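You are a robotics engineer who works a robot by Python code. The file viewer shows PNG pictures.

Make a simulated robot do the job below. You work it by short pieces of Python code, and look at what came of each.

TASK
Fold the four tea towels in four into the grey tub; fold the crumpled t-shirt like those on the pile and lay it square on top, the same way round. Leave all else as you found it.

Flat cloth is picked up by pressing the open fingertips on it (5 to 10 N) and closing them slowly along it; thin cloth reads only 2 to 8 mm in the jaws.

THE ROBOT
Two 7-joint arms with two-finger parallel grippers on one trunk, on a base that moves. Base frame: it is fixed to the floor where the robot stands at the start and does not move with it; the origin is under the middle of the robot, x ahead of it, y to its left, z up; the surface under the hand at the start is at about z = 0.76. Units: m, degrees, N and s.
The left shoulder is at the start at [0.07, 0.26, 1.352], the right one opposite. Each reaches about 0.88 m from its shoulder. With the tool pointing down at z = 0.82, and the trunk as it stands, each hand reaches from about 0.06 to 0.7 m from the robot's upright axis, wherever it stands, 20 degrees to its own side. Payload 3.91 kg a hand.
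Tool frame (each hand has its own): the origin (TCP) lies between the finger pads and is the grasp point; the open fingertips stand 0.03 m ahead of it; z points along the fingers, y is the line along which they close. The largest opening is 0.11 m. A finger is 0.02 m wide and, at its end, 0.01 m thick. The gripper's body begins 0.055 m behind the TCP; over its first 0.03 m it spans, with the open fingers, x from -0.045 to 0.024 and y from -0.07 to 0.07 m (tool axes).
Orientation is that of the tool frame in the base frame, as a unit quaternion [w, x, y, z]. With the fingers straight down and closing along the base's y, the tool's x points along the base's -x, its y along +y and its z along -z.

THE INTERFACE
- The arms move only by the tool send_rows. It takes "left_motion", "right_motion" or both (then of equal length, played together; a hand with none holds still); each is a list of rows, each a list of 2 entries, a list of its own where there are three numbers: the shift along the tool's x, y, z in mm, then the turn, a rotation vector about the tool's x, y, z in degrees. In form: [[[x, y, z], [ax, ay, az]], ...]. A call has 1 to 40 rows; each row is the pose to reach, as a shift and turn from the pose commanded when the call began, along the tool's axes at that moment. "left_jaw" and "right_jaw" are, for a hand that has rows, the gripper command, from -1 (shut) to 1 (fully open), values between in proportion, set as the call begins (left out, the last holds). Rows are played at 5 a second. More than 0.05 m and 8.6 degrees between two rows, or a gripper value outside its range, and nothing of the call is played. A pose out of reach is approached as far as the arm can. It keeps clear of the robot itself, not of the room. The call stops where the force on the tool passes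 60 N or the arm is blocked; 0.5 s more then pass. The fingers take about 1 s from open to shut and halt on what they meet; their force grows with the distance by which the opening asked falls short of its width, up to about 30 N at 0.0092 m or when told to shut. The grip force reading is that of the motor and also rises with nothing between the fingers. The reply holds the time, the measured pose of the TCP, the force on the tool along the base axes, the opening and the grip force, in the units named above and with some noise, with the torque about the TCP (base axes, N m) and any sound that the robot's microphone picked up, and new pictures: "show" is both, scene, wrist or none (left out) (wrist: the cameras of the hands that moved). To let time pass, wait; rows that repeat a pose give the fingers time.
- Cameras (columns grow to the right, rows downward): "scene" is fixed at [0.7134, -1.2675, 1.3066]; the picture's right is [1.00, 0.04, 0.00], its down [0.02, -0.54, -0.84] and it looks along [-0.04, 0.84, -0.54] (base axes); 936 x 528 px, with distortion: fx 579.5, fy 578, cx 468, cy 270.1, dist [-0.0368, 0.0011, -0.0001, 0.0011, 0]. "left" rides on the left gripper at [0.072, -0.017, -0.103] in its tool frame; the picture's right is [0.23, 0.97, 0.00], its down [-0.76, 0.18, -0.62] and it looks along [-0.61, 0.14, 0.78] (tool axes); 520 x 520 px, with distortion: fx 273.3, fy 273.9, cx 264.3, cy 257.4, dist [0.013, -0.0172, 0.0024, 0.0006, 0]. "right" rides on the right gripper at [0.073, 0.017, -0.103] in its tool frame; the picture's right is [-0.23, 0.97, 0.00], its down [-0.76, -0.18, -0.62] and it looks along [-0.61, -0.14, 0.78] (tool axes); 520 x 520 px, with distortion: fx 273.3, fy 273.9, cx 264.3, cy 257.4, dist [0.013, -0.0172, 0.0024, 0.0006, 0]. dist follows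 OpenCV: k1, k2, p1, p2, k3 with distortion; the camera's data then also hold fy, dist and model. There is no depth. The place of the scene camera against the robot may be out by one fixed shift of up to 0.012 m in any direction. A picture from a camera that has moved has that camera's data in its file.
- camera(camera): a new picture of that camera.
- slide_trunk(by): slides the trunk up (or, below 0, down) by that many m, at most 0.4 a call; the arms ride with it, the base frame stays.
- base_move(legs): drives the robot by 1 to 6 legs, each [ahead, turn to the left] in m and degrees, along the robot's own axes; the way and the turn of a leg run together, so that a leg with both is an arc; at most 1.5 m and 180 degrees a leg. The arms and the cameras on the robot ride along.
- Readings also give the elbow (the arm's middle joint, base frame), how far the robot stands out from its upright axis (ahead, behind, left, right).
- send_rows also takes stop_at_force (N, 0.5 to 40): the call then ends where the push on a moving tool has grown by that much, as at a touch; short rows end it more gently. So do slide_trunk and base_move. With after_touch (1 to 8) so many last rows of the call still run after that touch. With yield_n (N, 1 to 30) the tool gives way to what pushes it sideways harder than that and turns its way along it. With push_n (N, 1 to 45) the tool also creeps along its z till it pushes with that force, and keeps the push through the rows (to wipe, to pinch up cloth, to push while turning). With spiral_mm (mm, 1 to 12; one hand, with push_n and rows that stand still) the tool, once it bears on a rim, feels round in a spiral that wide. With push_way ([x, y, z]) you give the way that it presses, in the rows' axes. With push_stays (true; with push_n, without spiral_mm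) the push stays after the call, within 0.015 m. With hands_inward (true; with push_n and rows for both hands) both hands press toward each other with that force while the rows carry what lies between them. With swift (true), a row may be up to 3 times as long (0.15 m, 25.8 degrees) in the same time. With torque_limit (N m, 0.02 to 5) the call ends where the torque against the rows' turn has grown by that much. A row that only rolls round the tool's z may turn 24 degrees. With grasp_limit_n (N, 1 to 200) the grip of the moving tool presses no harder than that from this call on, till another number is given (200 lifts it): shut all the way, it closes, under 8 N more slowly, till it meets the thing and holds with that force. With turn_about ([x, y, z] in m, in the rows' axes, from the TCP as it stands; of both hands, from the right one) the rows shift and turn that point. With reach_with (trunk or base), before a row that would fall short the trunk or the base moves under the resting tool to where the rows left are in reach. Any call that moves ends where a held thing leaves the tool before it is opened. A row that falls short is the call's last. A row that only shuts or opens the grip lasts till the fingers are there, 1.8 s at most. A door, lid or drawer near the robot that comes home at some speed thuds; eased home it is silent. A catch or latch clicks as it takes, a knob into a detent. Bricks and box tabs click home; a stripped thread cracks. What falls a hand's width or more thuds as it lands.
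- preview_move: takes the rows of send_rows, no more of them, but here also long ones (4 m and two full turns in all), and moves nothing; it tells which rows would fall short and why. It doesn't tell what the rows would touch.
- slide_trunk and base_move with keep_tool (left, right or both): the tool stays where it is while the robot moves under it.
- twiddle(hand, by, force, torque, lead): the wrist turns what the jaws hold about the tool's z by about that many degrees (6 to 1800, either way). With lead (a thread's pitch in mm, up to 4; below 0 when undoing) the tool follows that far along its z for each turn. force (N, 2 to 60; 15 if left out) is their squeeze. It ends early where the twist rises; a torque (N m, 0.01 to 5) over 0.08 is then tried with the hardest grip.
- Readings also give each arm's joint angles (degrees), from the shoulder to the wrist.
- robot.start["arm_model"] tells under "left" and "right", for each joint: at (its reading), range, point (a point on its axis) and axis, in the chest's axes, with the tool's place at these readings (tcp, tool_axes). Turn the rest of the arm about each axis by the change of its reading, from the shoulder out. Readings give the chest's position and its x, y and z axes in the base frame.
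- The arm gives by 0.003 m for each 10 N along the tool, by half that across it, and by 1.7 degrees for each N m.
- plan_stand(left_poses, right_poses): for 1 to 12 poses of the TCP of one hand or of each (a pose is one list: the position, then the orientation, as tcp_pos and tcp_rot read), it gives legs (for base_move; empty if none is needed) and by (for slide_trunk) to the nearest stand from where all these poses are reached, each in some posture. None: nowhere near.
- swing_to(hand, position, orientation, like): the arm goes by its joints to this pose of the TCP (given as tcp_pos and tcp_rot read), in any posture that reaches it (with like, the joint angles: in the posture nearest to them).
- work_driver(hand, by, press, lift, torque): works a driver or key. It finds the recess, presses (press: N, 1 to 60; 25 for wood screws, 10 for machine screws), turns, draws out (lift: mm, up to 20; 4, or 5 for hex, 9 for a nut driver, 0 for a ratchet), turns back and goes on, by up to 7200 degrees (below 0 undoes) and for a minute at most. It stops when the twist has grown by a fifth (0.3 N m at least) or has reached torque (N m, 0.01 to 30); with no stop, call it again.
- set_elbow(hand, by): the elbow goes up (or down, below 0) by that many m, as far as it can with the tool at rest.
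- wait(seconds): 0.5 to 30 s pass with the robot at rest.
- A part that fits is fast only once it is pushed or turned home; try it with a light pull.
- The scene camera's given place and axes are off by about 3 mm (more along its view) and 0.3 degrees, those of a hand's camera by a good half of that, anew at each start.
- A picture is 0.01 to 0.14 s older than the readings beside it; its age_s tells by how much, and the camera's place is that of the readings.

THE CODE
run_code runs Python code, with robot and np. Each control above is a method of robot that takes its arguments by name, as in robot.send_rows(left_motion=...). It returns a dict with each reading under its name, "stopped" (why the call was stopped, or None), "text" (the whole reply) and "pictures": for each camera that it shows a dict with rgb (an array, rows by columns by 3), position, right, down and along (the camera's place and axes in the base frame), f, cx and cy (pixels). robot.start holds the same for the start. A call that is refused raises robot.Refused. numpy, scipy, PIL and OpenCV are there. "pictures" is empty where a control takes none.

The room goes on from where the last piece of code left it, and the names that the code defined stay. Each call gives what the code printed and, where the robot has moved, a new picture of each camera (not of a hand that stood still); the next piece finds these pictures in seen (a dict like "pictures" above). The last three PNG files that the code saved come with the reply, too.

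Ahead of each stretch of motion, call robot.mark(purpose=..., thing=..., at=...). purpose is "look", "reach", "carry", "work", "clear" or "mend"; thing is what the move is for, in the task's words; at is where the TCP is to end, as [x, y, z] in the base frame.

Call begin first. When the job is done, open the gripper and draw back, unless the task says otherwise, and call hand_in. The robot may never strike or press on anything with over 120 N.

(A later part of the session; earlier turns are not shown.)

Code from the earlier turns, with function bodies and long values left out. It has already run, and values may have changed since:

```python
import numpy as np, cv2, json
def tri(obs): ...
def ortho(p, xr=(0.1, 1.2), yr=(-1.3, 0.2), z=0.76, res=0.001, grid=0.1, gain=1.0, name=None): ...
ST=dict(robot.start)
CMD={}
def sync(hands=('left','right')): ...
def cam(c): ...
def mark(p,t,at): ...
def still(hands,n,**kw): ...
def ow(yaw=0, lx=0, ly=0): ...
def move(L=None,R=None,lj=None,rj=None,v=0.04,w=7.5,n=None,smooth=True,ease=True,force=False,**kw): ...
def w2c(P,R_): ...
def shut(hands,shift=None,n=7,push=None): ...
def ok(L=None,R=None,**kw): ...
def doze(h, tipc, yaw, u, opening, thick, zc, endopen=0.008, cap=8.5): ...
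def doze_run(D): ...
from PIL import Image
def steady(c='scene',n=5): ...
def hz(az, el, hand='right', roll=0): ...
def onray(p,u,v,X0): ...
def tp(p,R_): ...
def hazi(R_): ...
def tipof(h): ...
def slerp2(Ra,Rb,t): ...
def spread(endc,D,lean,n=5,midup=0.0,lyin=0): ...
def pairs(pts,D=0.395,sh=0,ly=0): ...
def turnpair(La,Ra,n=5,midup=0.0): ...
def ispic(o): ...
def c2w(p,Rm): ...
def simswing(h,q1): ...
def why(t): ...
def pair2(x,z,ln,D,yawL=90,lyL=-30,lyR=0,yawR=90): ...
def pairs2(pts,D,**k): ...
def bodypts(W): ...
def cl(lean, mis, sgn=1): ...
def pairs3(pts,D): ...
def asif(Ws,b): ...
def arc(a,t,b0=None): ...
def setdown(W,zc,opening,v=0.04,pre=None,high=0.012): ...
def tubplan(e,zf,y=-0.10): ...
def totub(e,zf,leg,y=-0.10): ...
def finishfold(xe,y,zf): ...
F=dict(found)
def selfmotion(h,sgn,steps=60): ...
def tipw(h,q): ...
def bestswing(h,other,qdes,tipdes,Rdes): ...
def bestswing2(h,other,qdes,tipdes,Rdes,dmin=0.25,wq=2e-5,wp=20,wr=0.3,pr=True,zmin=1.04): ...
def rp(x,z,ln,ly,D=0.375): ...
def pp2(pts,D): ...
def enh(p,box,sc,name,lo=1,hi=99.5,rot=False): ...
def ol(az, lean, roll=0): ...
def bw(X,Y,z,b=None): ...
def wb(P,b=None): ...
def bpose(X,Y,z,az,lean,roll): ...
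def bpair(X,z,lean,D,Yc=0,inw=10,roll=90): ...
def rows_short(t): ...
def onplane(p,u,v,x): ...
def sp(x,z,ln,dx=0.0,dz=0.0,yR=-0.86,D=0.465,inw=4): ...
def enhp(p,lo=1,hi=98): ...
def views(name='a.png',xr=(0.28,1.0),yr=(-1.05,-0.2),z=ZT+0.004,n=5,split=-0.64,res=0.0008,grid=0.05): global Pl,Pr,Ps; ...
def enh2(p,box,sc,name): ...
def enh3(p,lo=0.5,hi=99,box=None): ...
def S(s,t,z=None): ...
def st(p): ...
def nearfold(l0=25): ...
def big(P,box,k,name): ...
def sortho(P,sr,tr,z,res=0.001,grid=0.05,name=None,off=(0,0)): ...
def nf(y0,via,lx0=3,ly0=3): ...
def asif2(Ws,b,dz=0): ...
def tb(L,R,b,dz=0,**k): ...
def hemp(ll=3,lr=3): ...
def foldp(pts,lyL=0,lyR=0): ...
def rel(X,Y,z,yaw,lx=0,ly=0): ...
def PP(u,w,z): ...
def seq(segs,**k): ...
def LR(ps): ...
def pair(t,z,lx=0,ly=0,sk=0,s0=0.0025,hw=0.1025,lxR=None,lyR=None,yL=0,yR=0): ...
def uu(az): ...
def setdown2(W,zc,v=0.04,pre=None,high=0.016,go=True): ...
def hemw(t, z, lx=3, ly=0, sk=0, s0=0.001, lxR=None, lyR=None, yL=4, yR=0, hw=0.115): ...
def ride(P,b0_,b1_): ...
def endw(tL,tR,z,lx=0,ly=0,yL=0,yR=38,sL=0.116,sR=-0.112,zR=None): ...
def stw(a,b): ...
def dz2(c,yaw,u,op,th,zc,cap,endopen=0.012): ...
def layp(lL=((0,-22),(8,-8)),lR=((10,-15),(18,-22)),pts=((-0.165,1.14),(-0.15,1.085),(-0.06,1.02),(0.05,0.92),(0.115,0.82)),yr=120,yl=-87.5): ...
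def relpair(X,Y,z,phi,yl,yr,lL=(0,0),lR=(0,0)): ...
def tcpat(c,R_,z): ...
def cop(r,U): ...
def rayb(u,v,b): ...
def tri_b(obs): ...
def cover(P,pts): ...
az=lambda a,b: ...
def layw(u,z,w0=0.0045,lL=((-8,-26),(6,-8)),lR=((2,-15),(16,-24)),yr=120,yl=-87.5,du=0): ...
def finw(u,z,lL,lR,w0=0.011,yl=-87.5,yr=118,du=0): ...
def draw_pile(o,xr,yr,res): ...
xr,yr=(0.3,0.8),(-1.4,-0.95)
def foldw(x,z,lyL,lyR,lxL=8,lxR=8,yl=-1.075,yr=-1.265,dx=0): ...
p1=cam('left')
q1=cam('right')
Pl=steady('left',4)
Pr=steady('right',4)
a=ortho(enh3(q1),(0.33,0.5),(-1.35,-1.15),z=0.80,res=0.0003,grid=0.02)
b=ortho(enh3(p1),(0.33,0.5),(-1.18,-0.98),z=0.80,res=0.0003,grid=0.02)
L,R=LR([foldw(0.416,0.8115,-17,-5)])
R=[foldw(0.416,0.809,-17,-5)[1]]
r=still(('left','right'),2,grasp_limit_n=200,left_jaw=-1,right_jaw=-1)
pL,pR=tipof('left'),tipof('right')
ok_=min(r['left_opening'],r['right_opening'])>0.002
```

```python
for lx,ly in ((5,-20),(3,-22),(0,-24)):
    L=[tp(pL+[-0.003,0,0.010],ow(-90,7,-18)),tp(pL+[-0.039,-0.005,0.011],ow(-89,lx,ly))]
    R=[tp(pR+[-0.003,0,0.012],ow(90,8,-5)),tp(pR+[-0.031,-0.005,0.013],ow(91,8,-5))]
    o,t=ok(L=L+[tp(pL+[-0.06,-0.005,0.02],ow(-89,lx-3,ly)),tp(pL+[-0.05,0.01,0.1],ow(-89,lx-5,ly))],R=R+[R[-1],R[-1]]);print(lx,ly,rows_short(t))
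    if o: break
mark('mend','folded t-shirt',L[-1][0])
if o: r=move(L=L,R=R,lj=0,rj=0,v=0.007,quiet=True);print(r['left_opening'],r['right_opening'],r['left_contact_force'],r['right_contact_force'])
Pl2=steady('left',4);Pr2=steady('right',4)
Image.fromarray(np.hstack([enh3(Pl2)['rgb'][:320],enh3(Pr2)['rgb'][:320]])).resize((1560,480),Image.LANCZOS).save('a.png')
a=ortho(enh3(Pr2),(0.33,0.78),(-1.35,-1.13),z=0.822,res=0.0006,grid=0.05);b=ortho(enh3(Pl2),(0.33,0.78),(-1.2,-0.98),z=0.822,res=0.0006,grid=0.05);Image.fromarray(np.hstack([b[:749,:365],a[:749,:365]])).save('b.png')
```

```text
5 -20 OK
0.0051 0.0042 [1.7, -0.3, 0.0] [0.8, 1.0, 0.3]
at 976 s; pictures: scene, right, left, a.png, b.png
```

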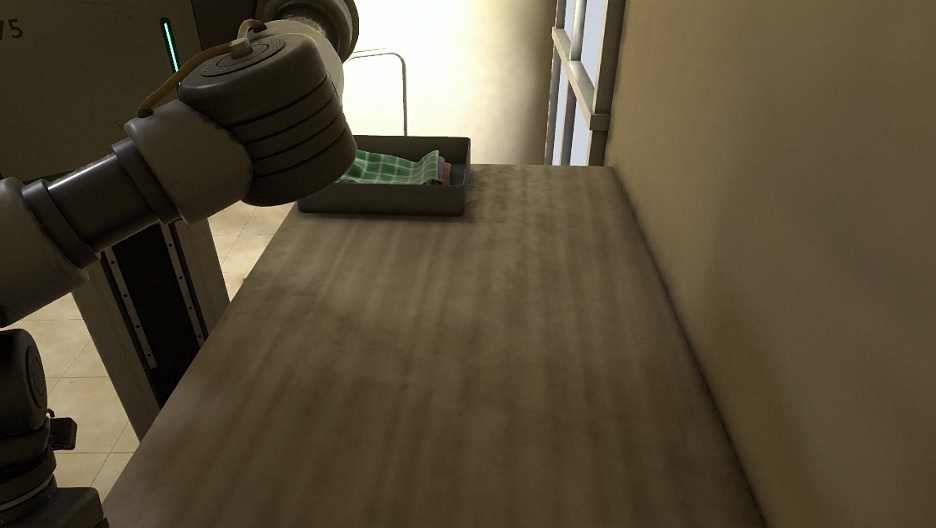

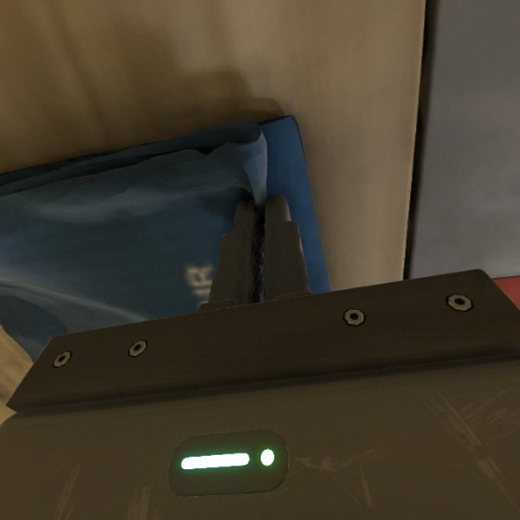

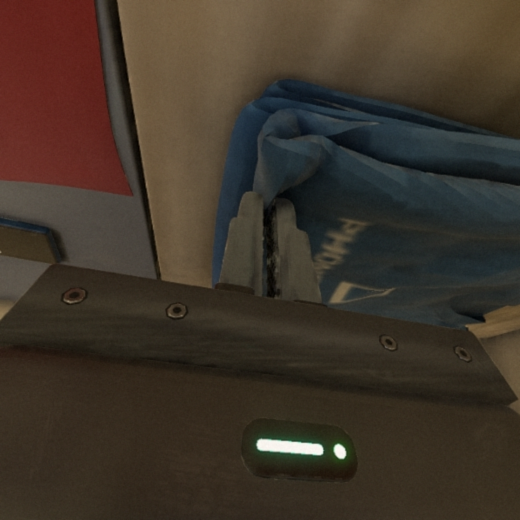

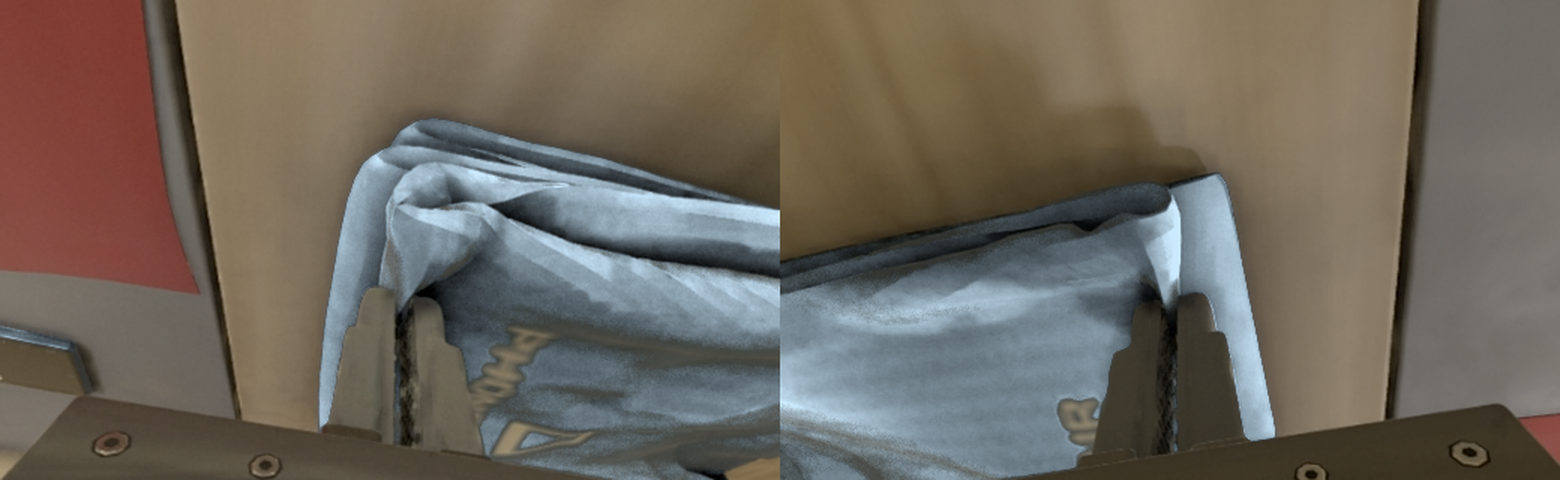

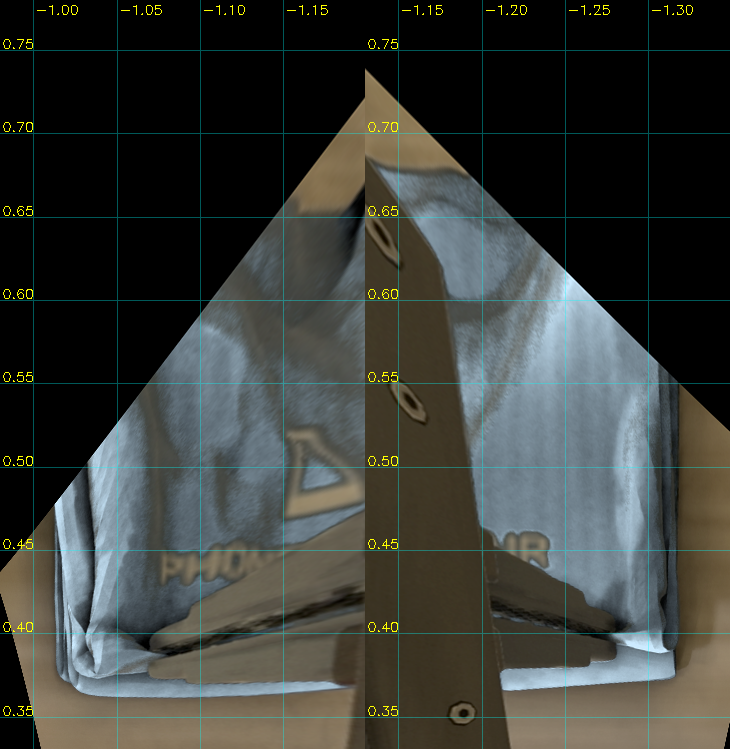

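```python
pL,pR=tipof('left'),tipof('right')
L=[tp(pL+[-0.012,0,-0.003],ow(-89,3,-21)),tp(pL+[-0.03,0,0.003],ow(-89,0,-22)),tp(pL+[-0.032,0.008,0.05],ow(-89,-2,-22)),tp([0.44,-1.02,0.97],ow(-88,-2,-16)),tp([0.53,-0.97,1.06],ow(-87.5,0,-10))]
R=[tp(pR+[-0.012,0,-0.003],ow(91,6,-5)),tp(pR+[-0.03,0,0.003],ow(91,3,-5)),tp(pR+[-0.032,0,0.05],ow(91,2,-6)),tp([0.44,-1.25,0.97],ow(92,4,-10)),tp([0.52,-1.23,1.07],ow(92,5,-12))]
o,t=ok(L=L,R=R);print(rows_short(t))
mark('clear','folded t-shirt',L[-1][0])
if o:
    move(L=L[:1],R=R[:1],lj=0.03,rj=0.03,n=2,quiet=True)
    move(L=L[1:3],R=R[1:3],lj=0.03,rj=0.03,v=0.015,quiet=True)
    r=move(L=L[3:],R=R[3:],lj=0.11,rj=0.11,quiet=True)
Pl=steady('left',8);Pr=steady('right',8);F['fin2.left']=Pl;F['fin2.right']=Pr
a=draw_pile(ortho(enh3(Pr),xr,yr,z=0.812,res=0.0007,grid=0.05),xr,yr,0.0007);b=draw_pile(ortho(enh3(Pl),xr,yr,z=0.812,res=0.0007,grid=0.05),xr,yr,0.0007);Image.fromarray(np.hstack([a,b])).save('c.png')
big(Pl,(115,65,405,295),4,'a.png');big(Pr,(135,60,425,310),4,'b.png')
```

```text
OK
at 981 s; pictures: scene, right, left, c.png, a.png, b.png
```

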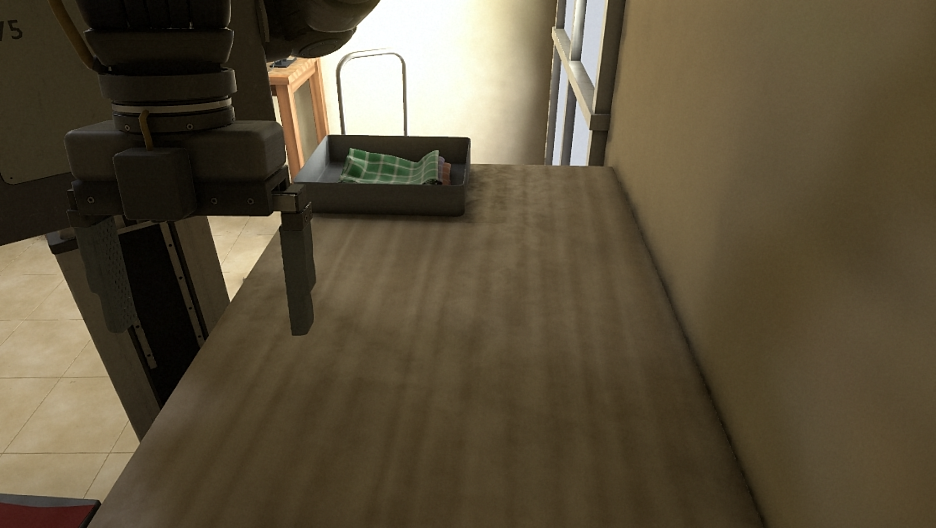

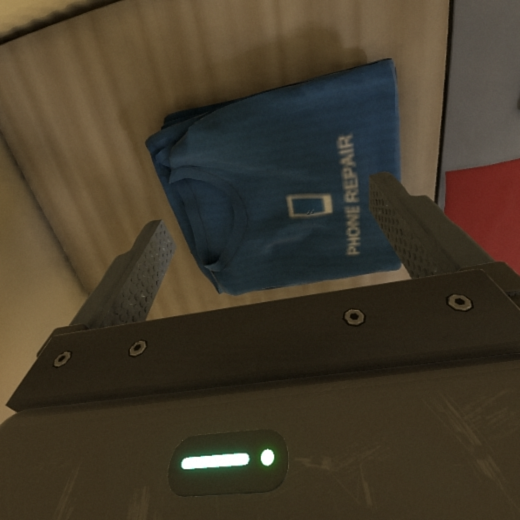

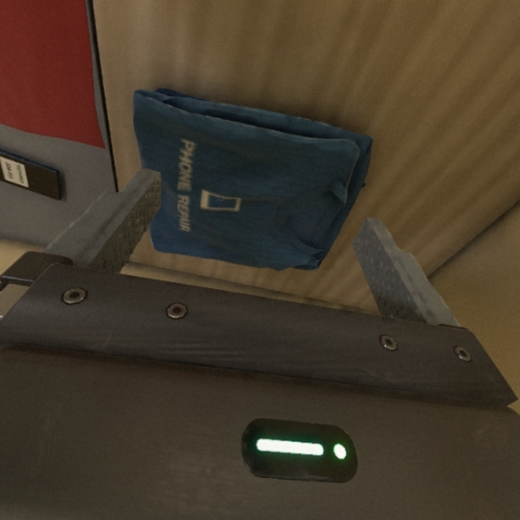

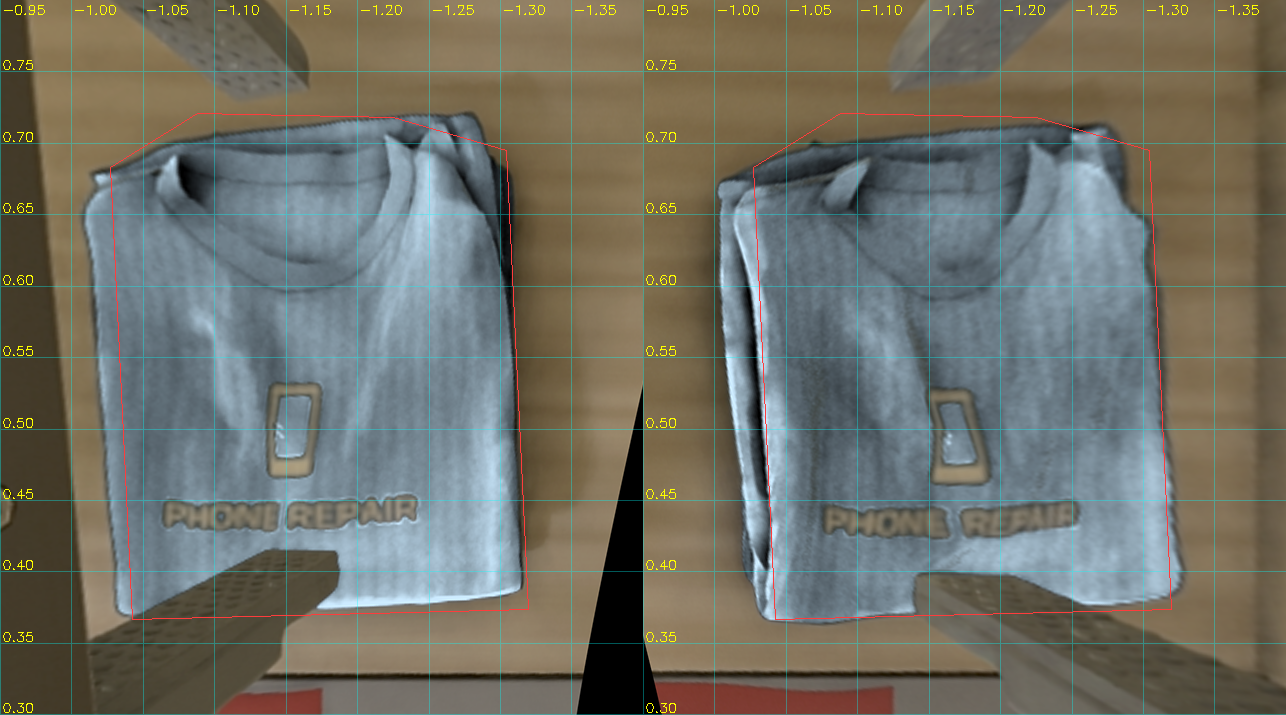

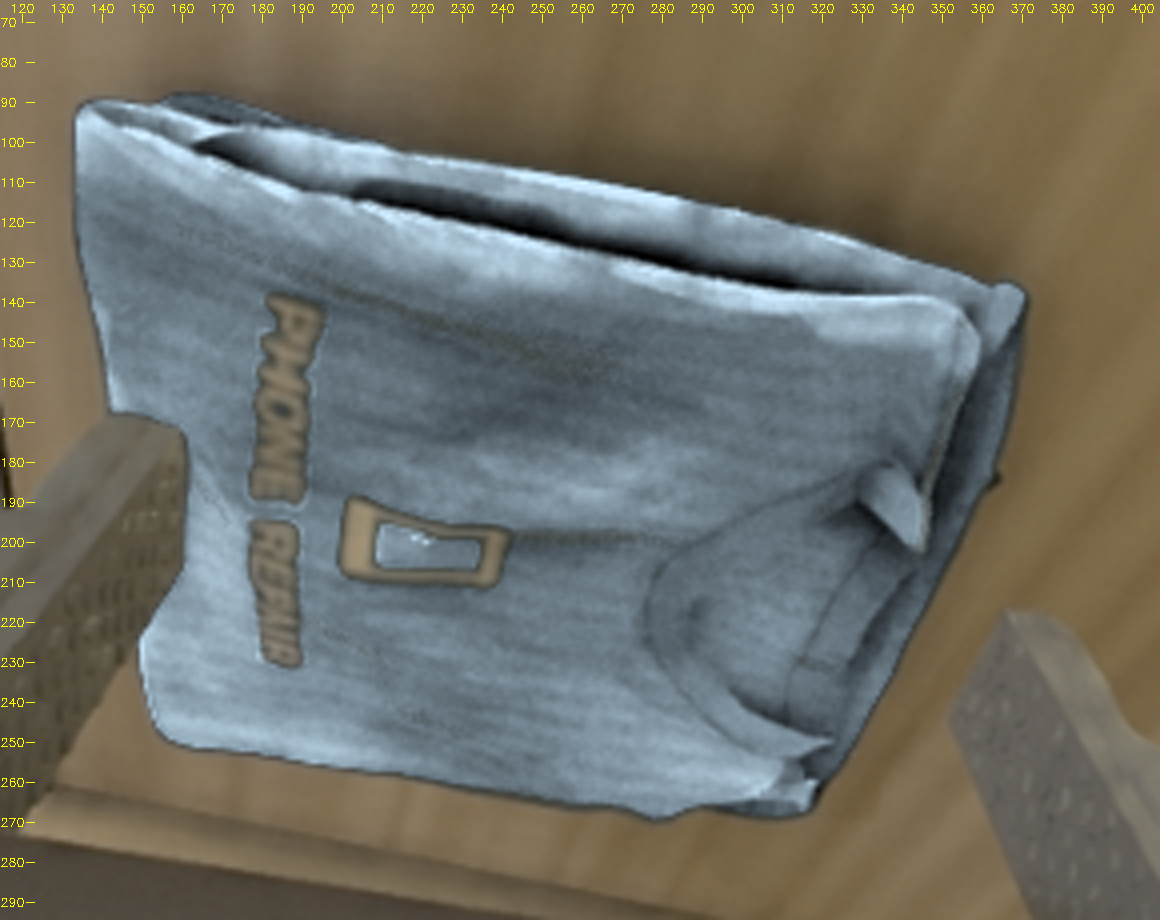

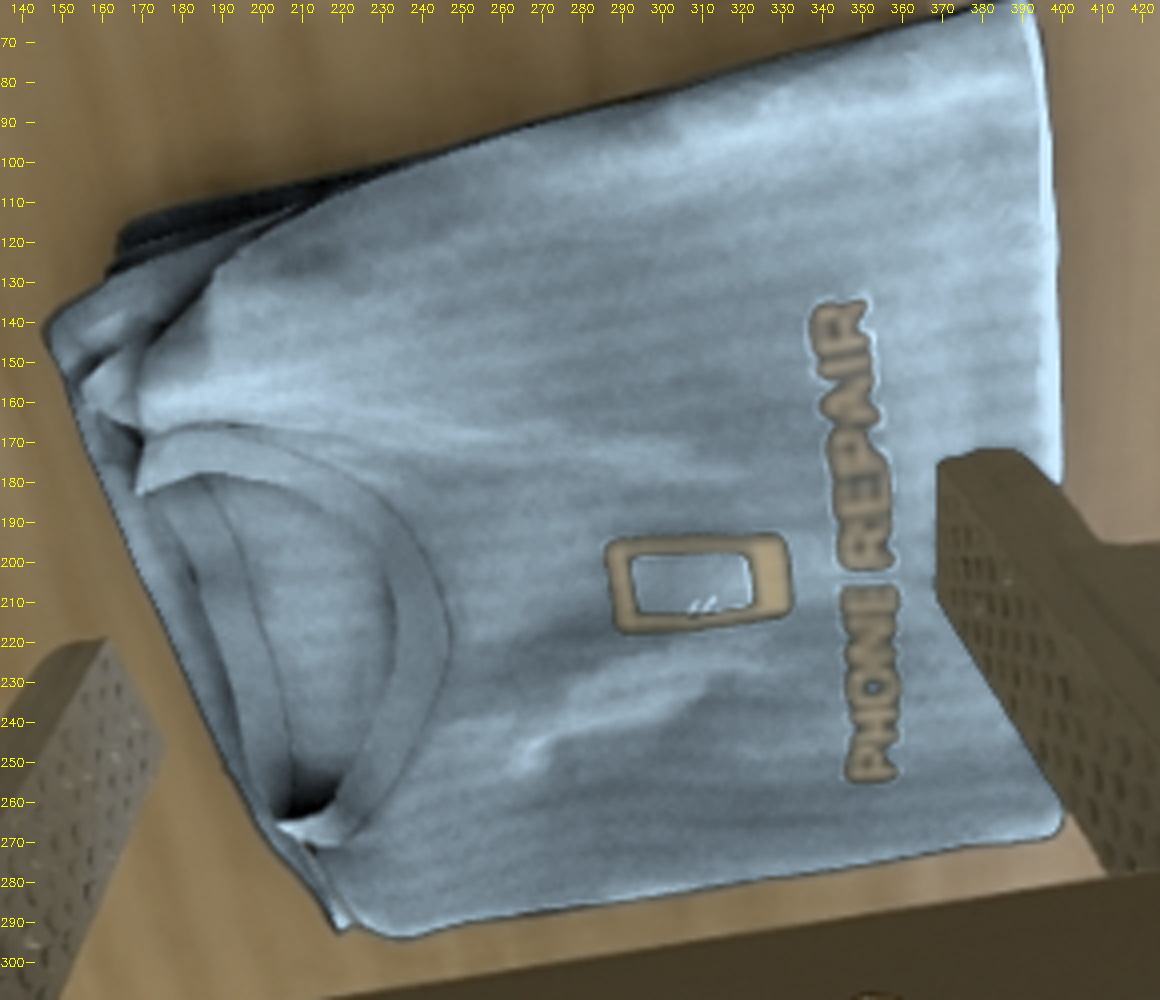

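```python
for n_,a,b in [('icon',(220,202),(309,205)),('foldL',(136,92),(398,266)),('foldR',(155,248),(391,60)),('neckR',(321,250),(169,182)),('neckL',(345,201),(204,265)),('hemR',(317,266),(147,142)),('hemL',(369,137),(219,292))]:
    X,e=tri([(Pl,*a),(Pr,*b)]);print(n_,X.round(3),e)
Ps=steady('scene',10)
def crop2(P,box,k):
    x0,y0,x1,y1=box;im=(255*(P['rgb'][y0:y1,x0:x1]/255.)**0.7).astype(np.uint8);return cv2.resize(im,None,fx=k,fy=k,interpolation=cv2.INTER_CUBIC)
Image.fromarray(np.vstack([crop2(F['S0.scene'],(270,115,500,230),5),crop2(Ps,(270,115,500,230),5)])).save('a.png')
print(ST['left_opening'],ST['right_opening'],tipof('left'),tipof('right'))
```

```text
icon [ 0.497 -1.158  0.825] [0.0022, 0.0022]
foldL [ 0.371 -1.035  0.81 ] [0.0015, 0.0015]
foldR [ 0.389 -1.312  0.819] [0.0008, 0.0008]
neckR [ 0.701 -1.221  0.814] [0.0025, 0.0025]
neckL [ 0.676 -1.088  0.84 ] [0.0011, 0.0011]
hemR [ 0.72  -1.281  0.802] [0.0032, 0.0032]
hemL [ 0.679 -1.008  0.799] [0.0043, 0.0043]
0.11 0.1098 [ 0.53 -0.97  1.06] [ 0.52 -1.23  1.07]
at 981 s; pictures: a.png
```

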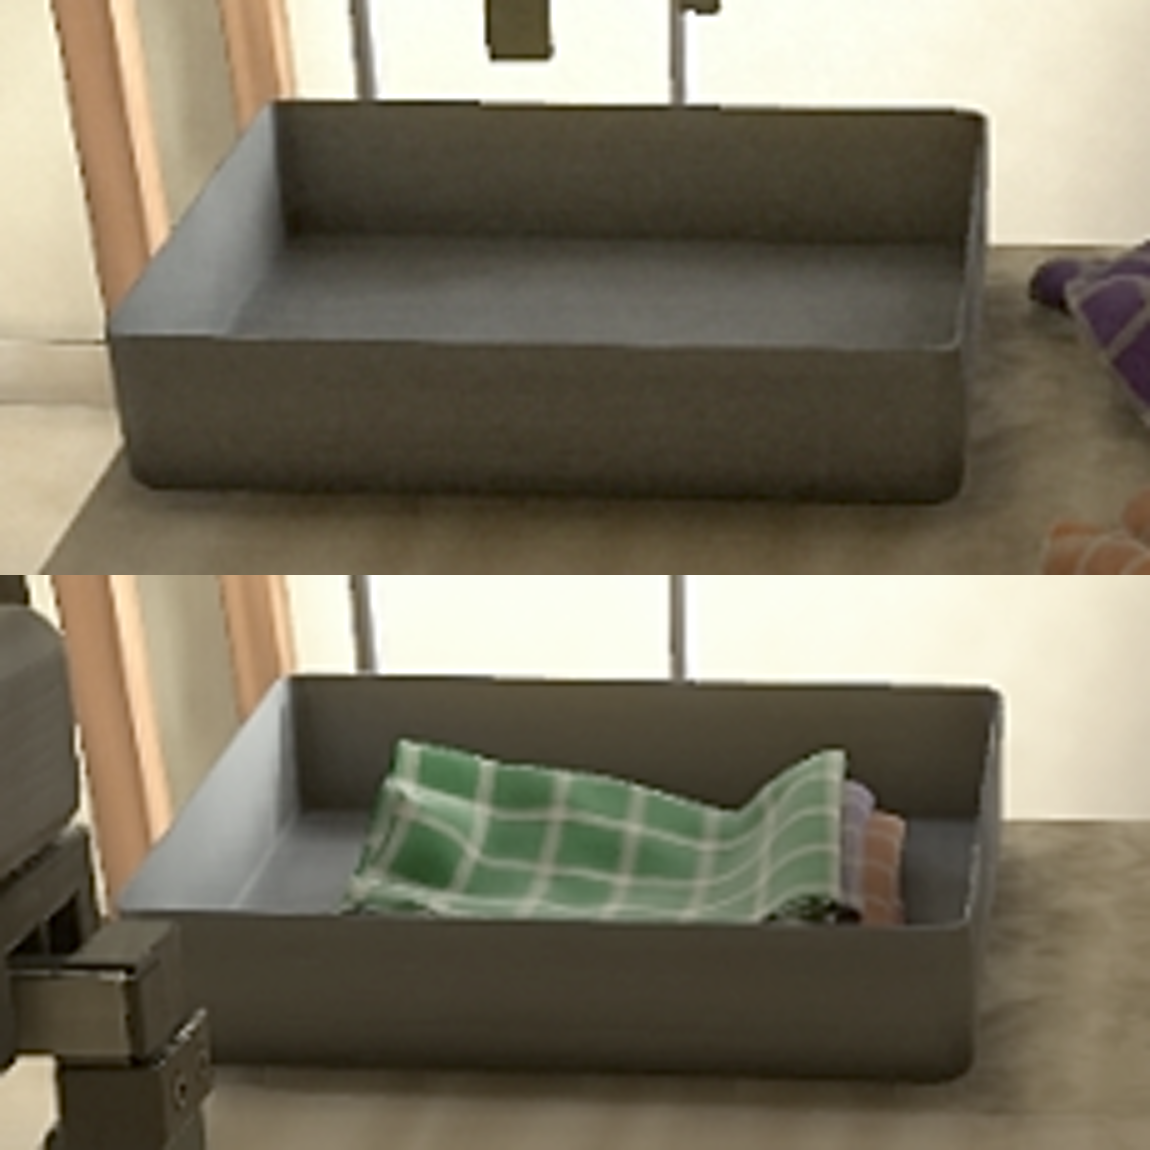

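Request:
hand_in()

```text
Handed in.
```

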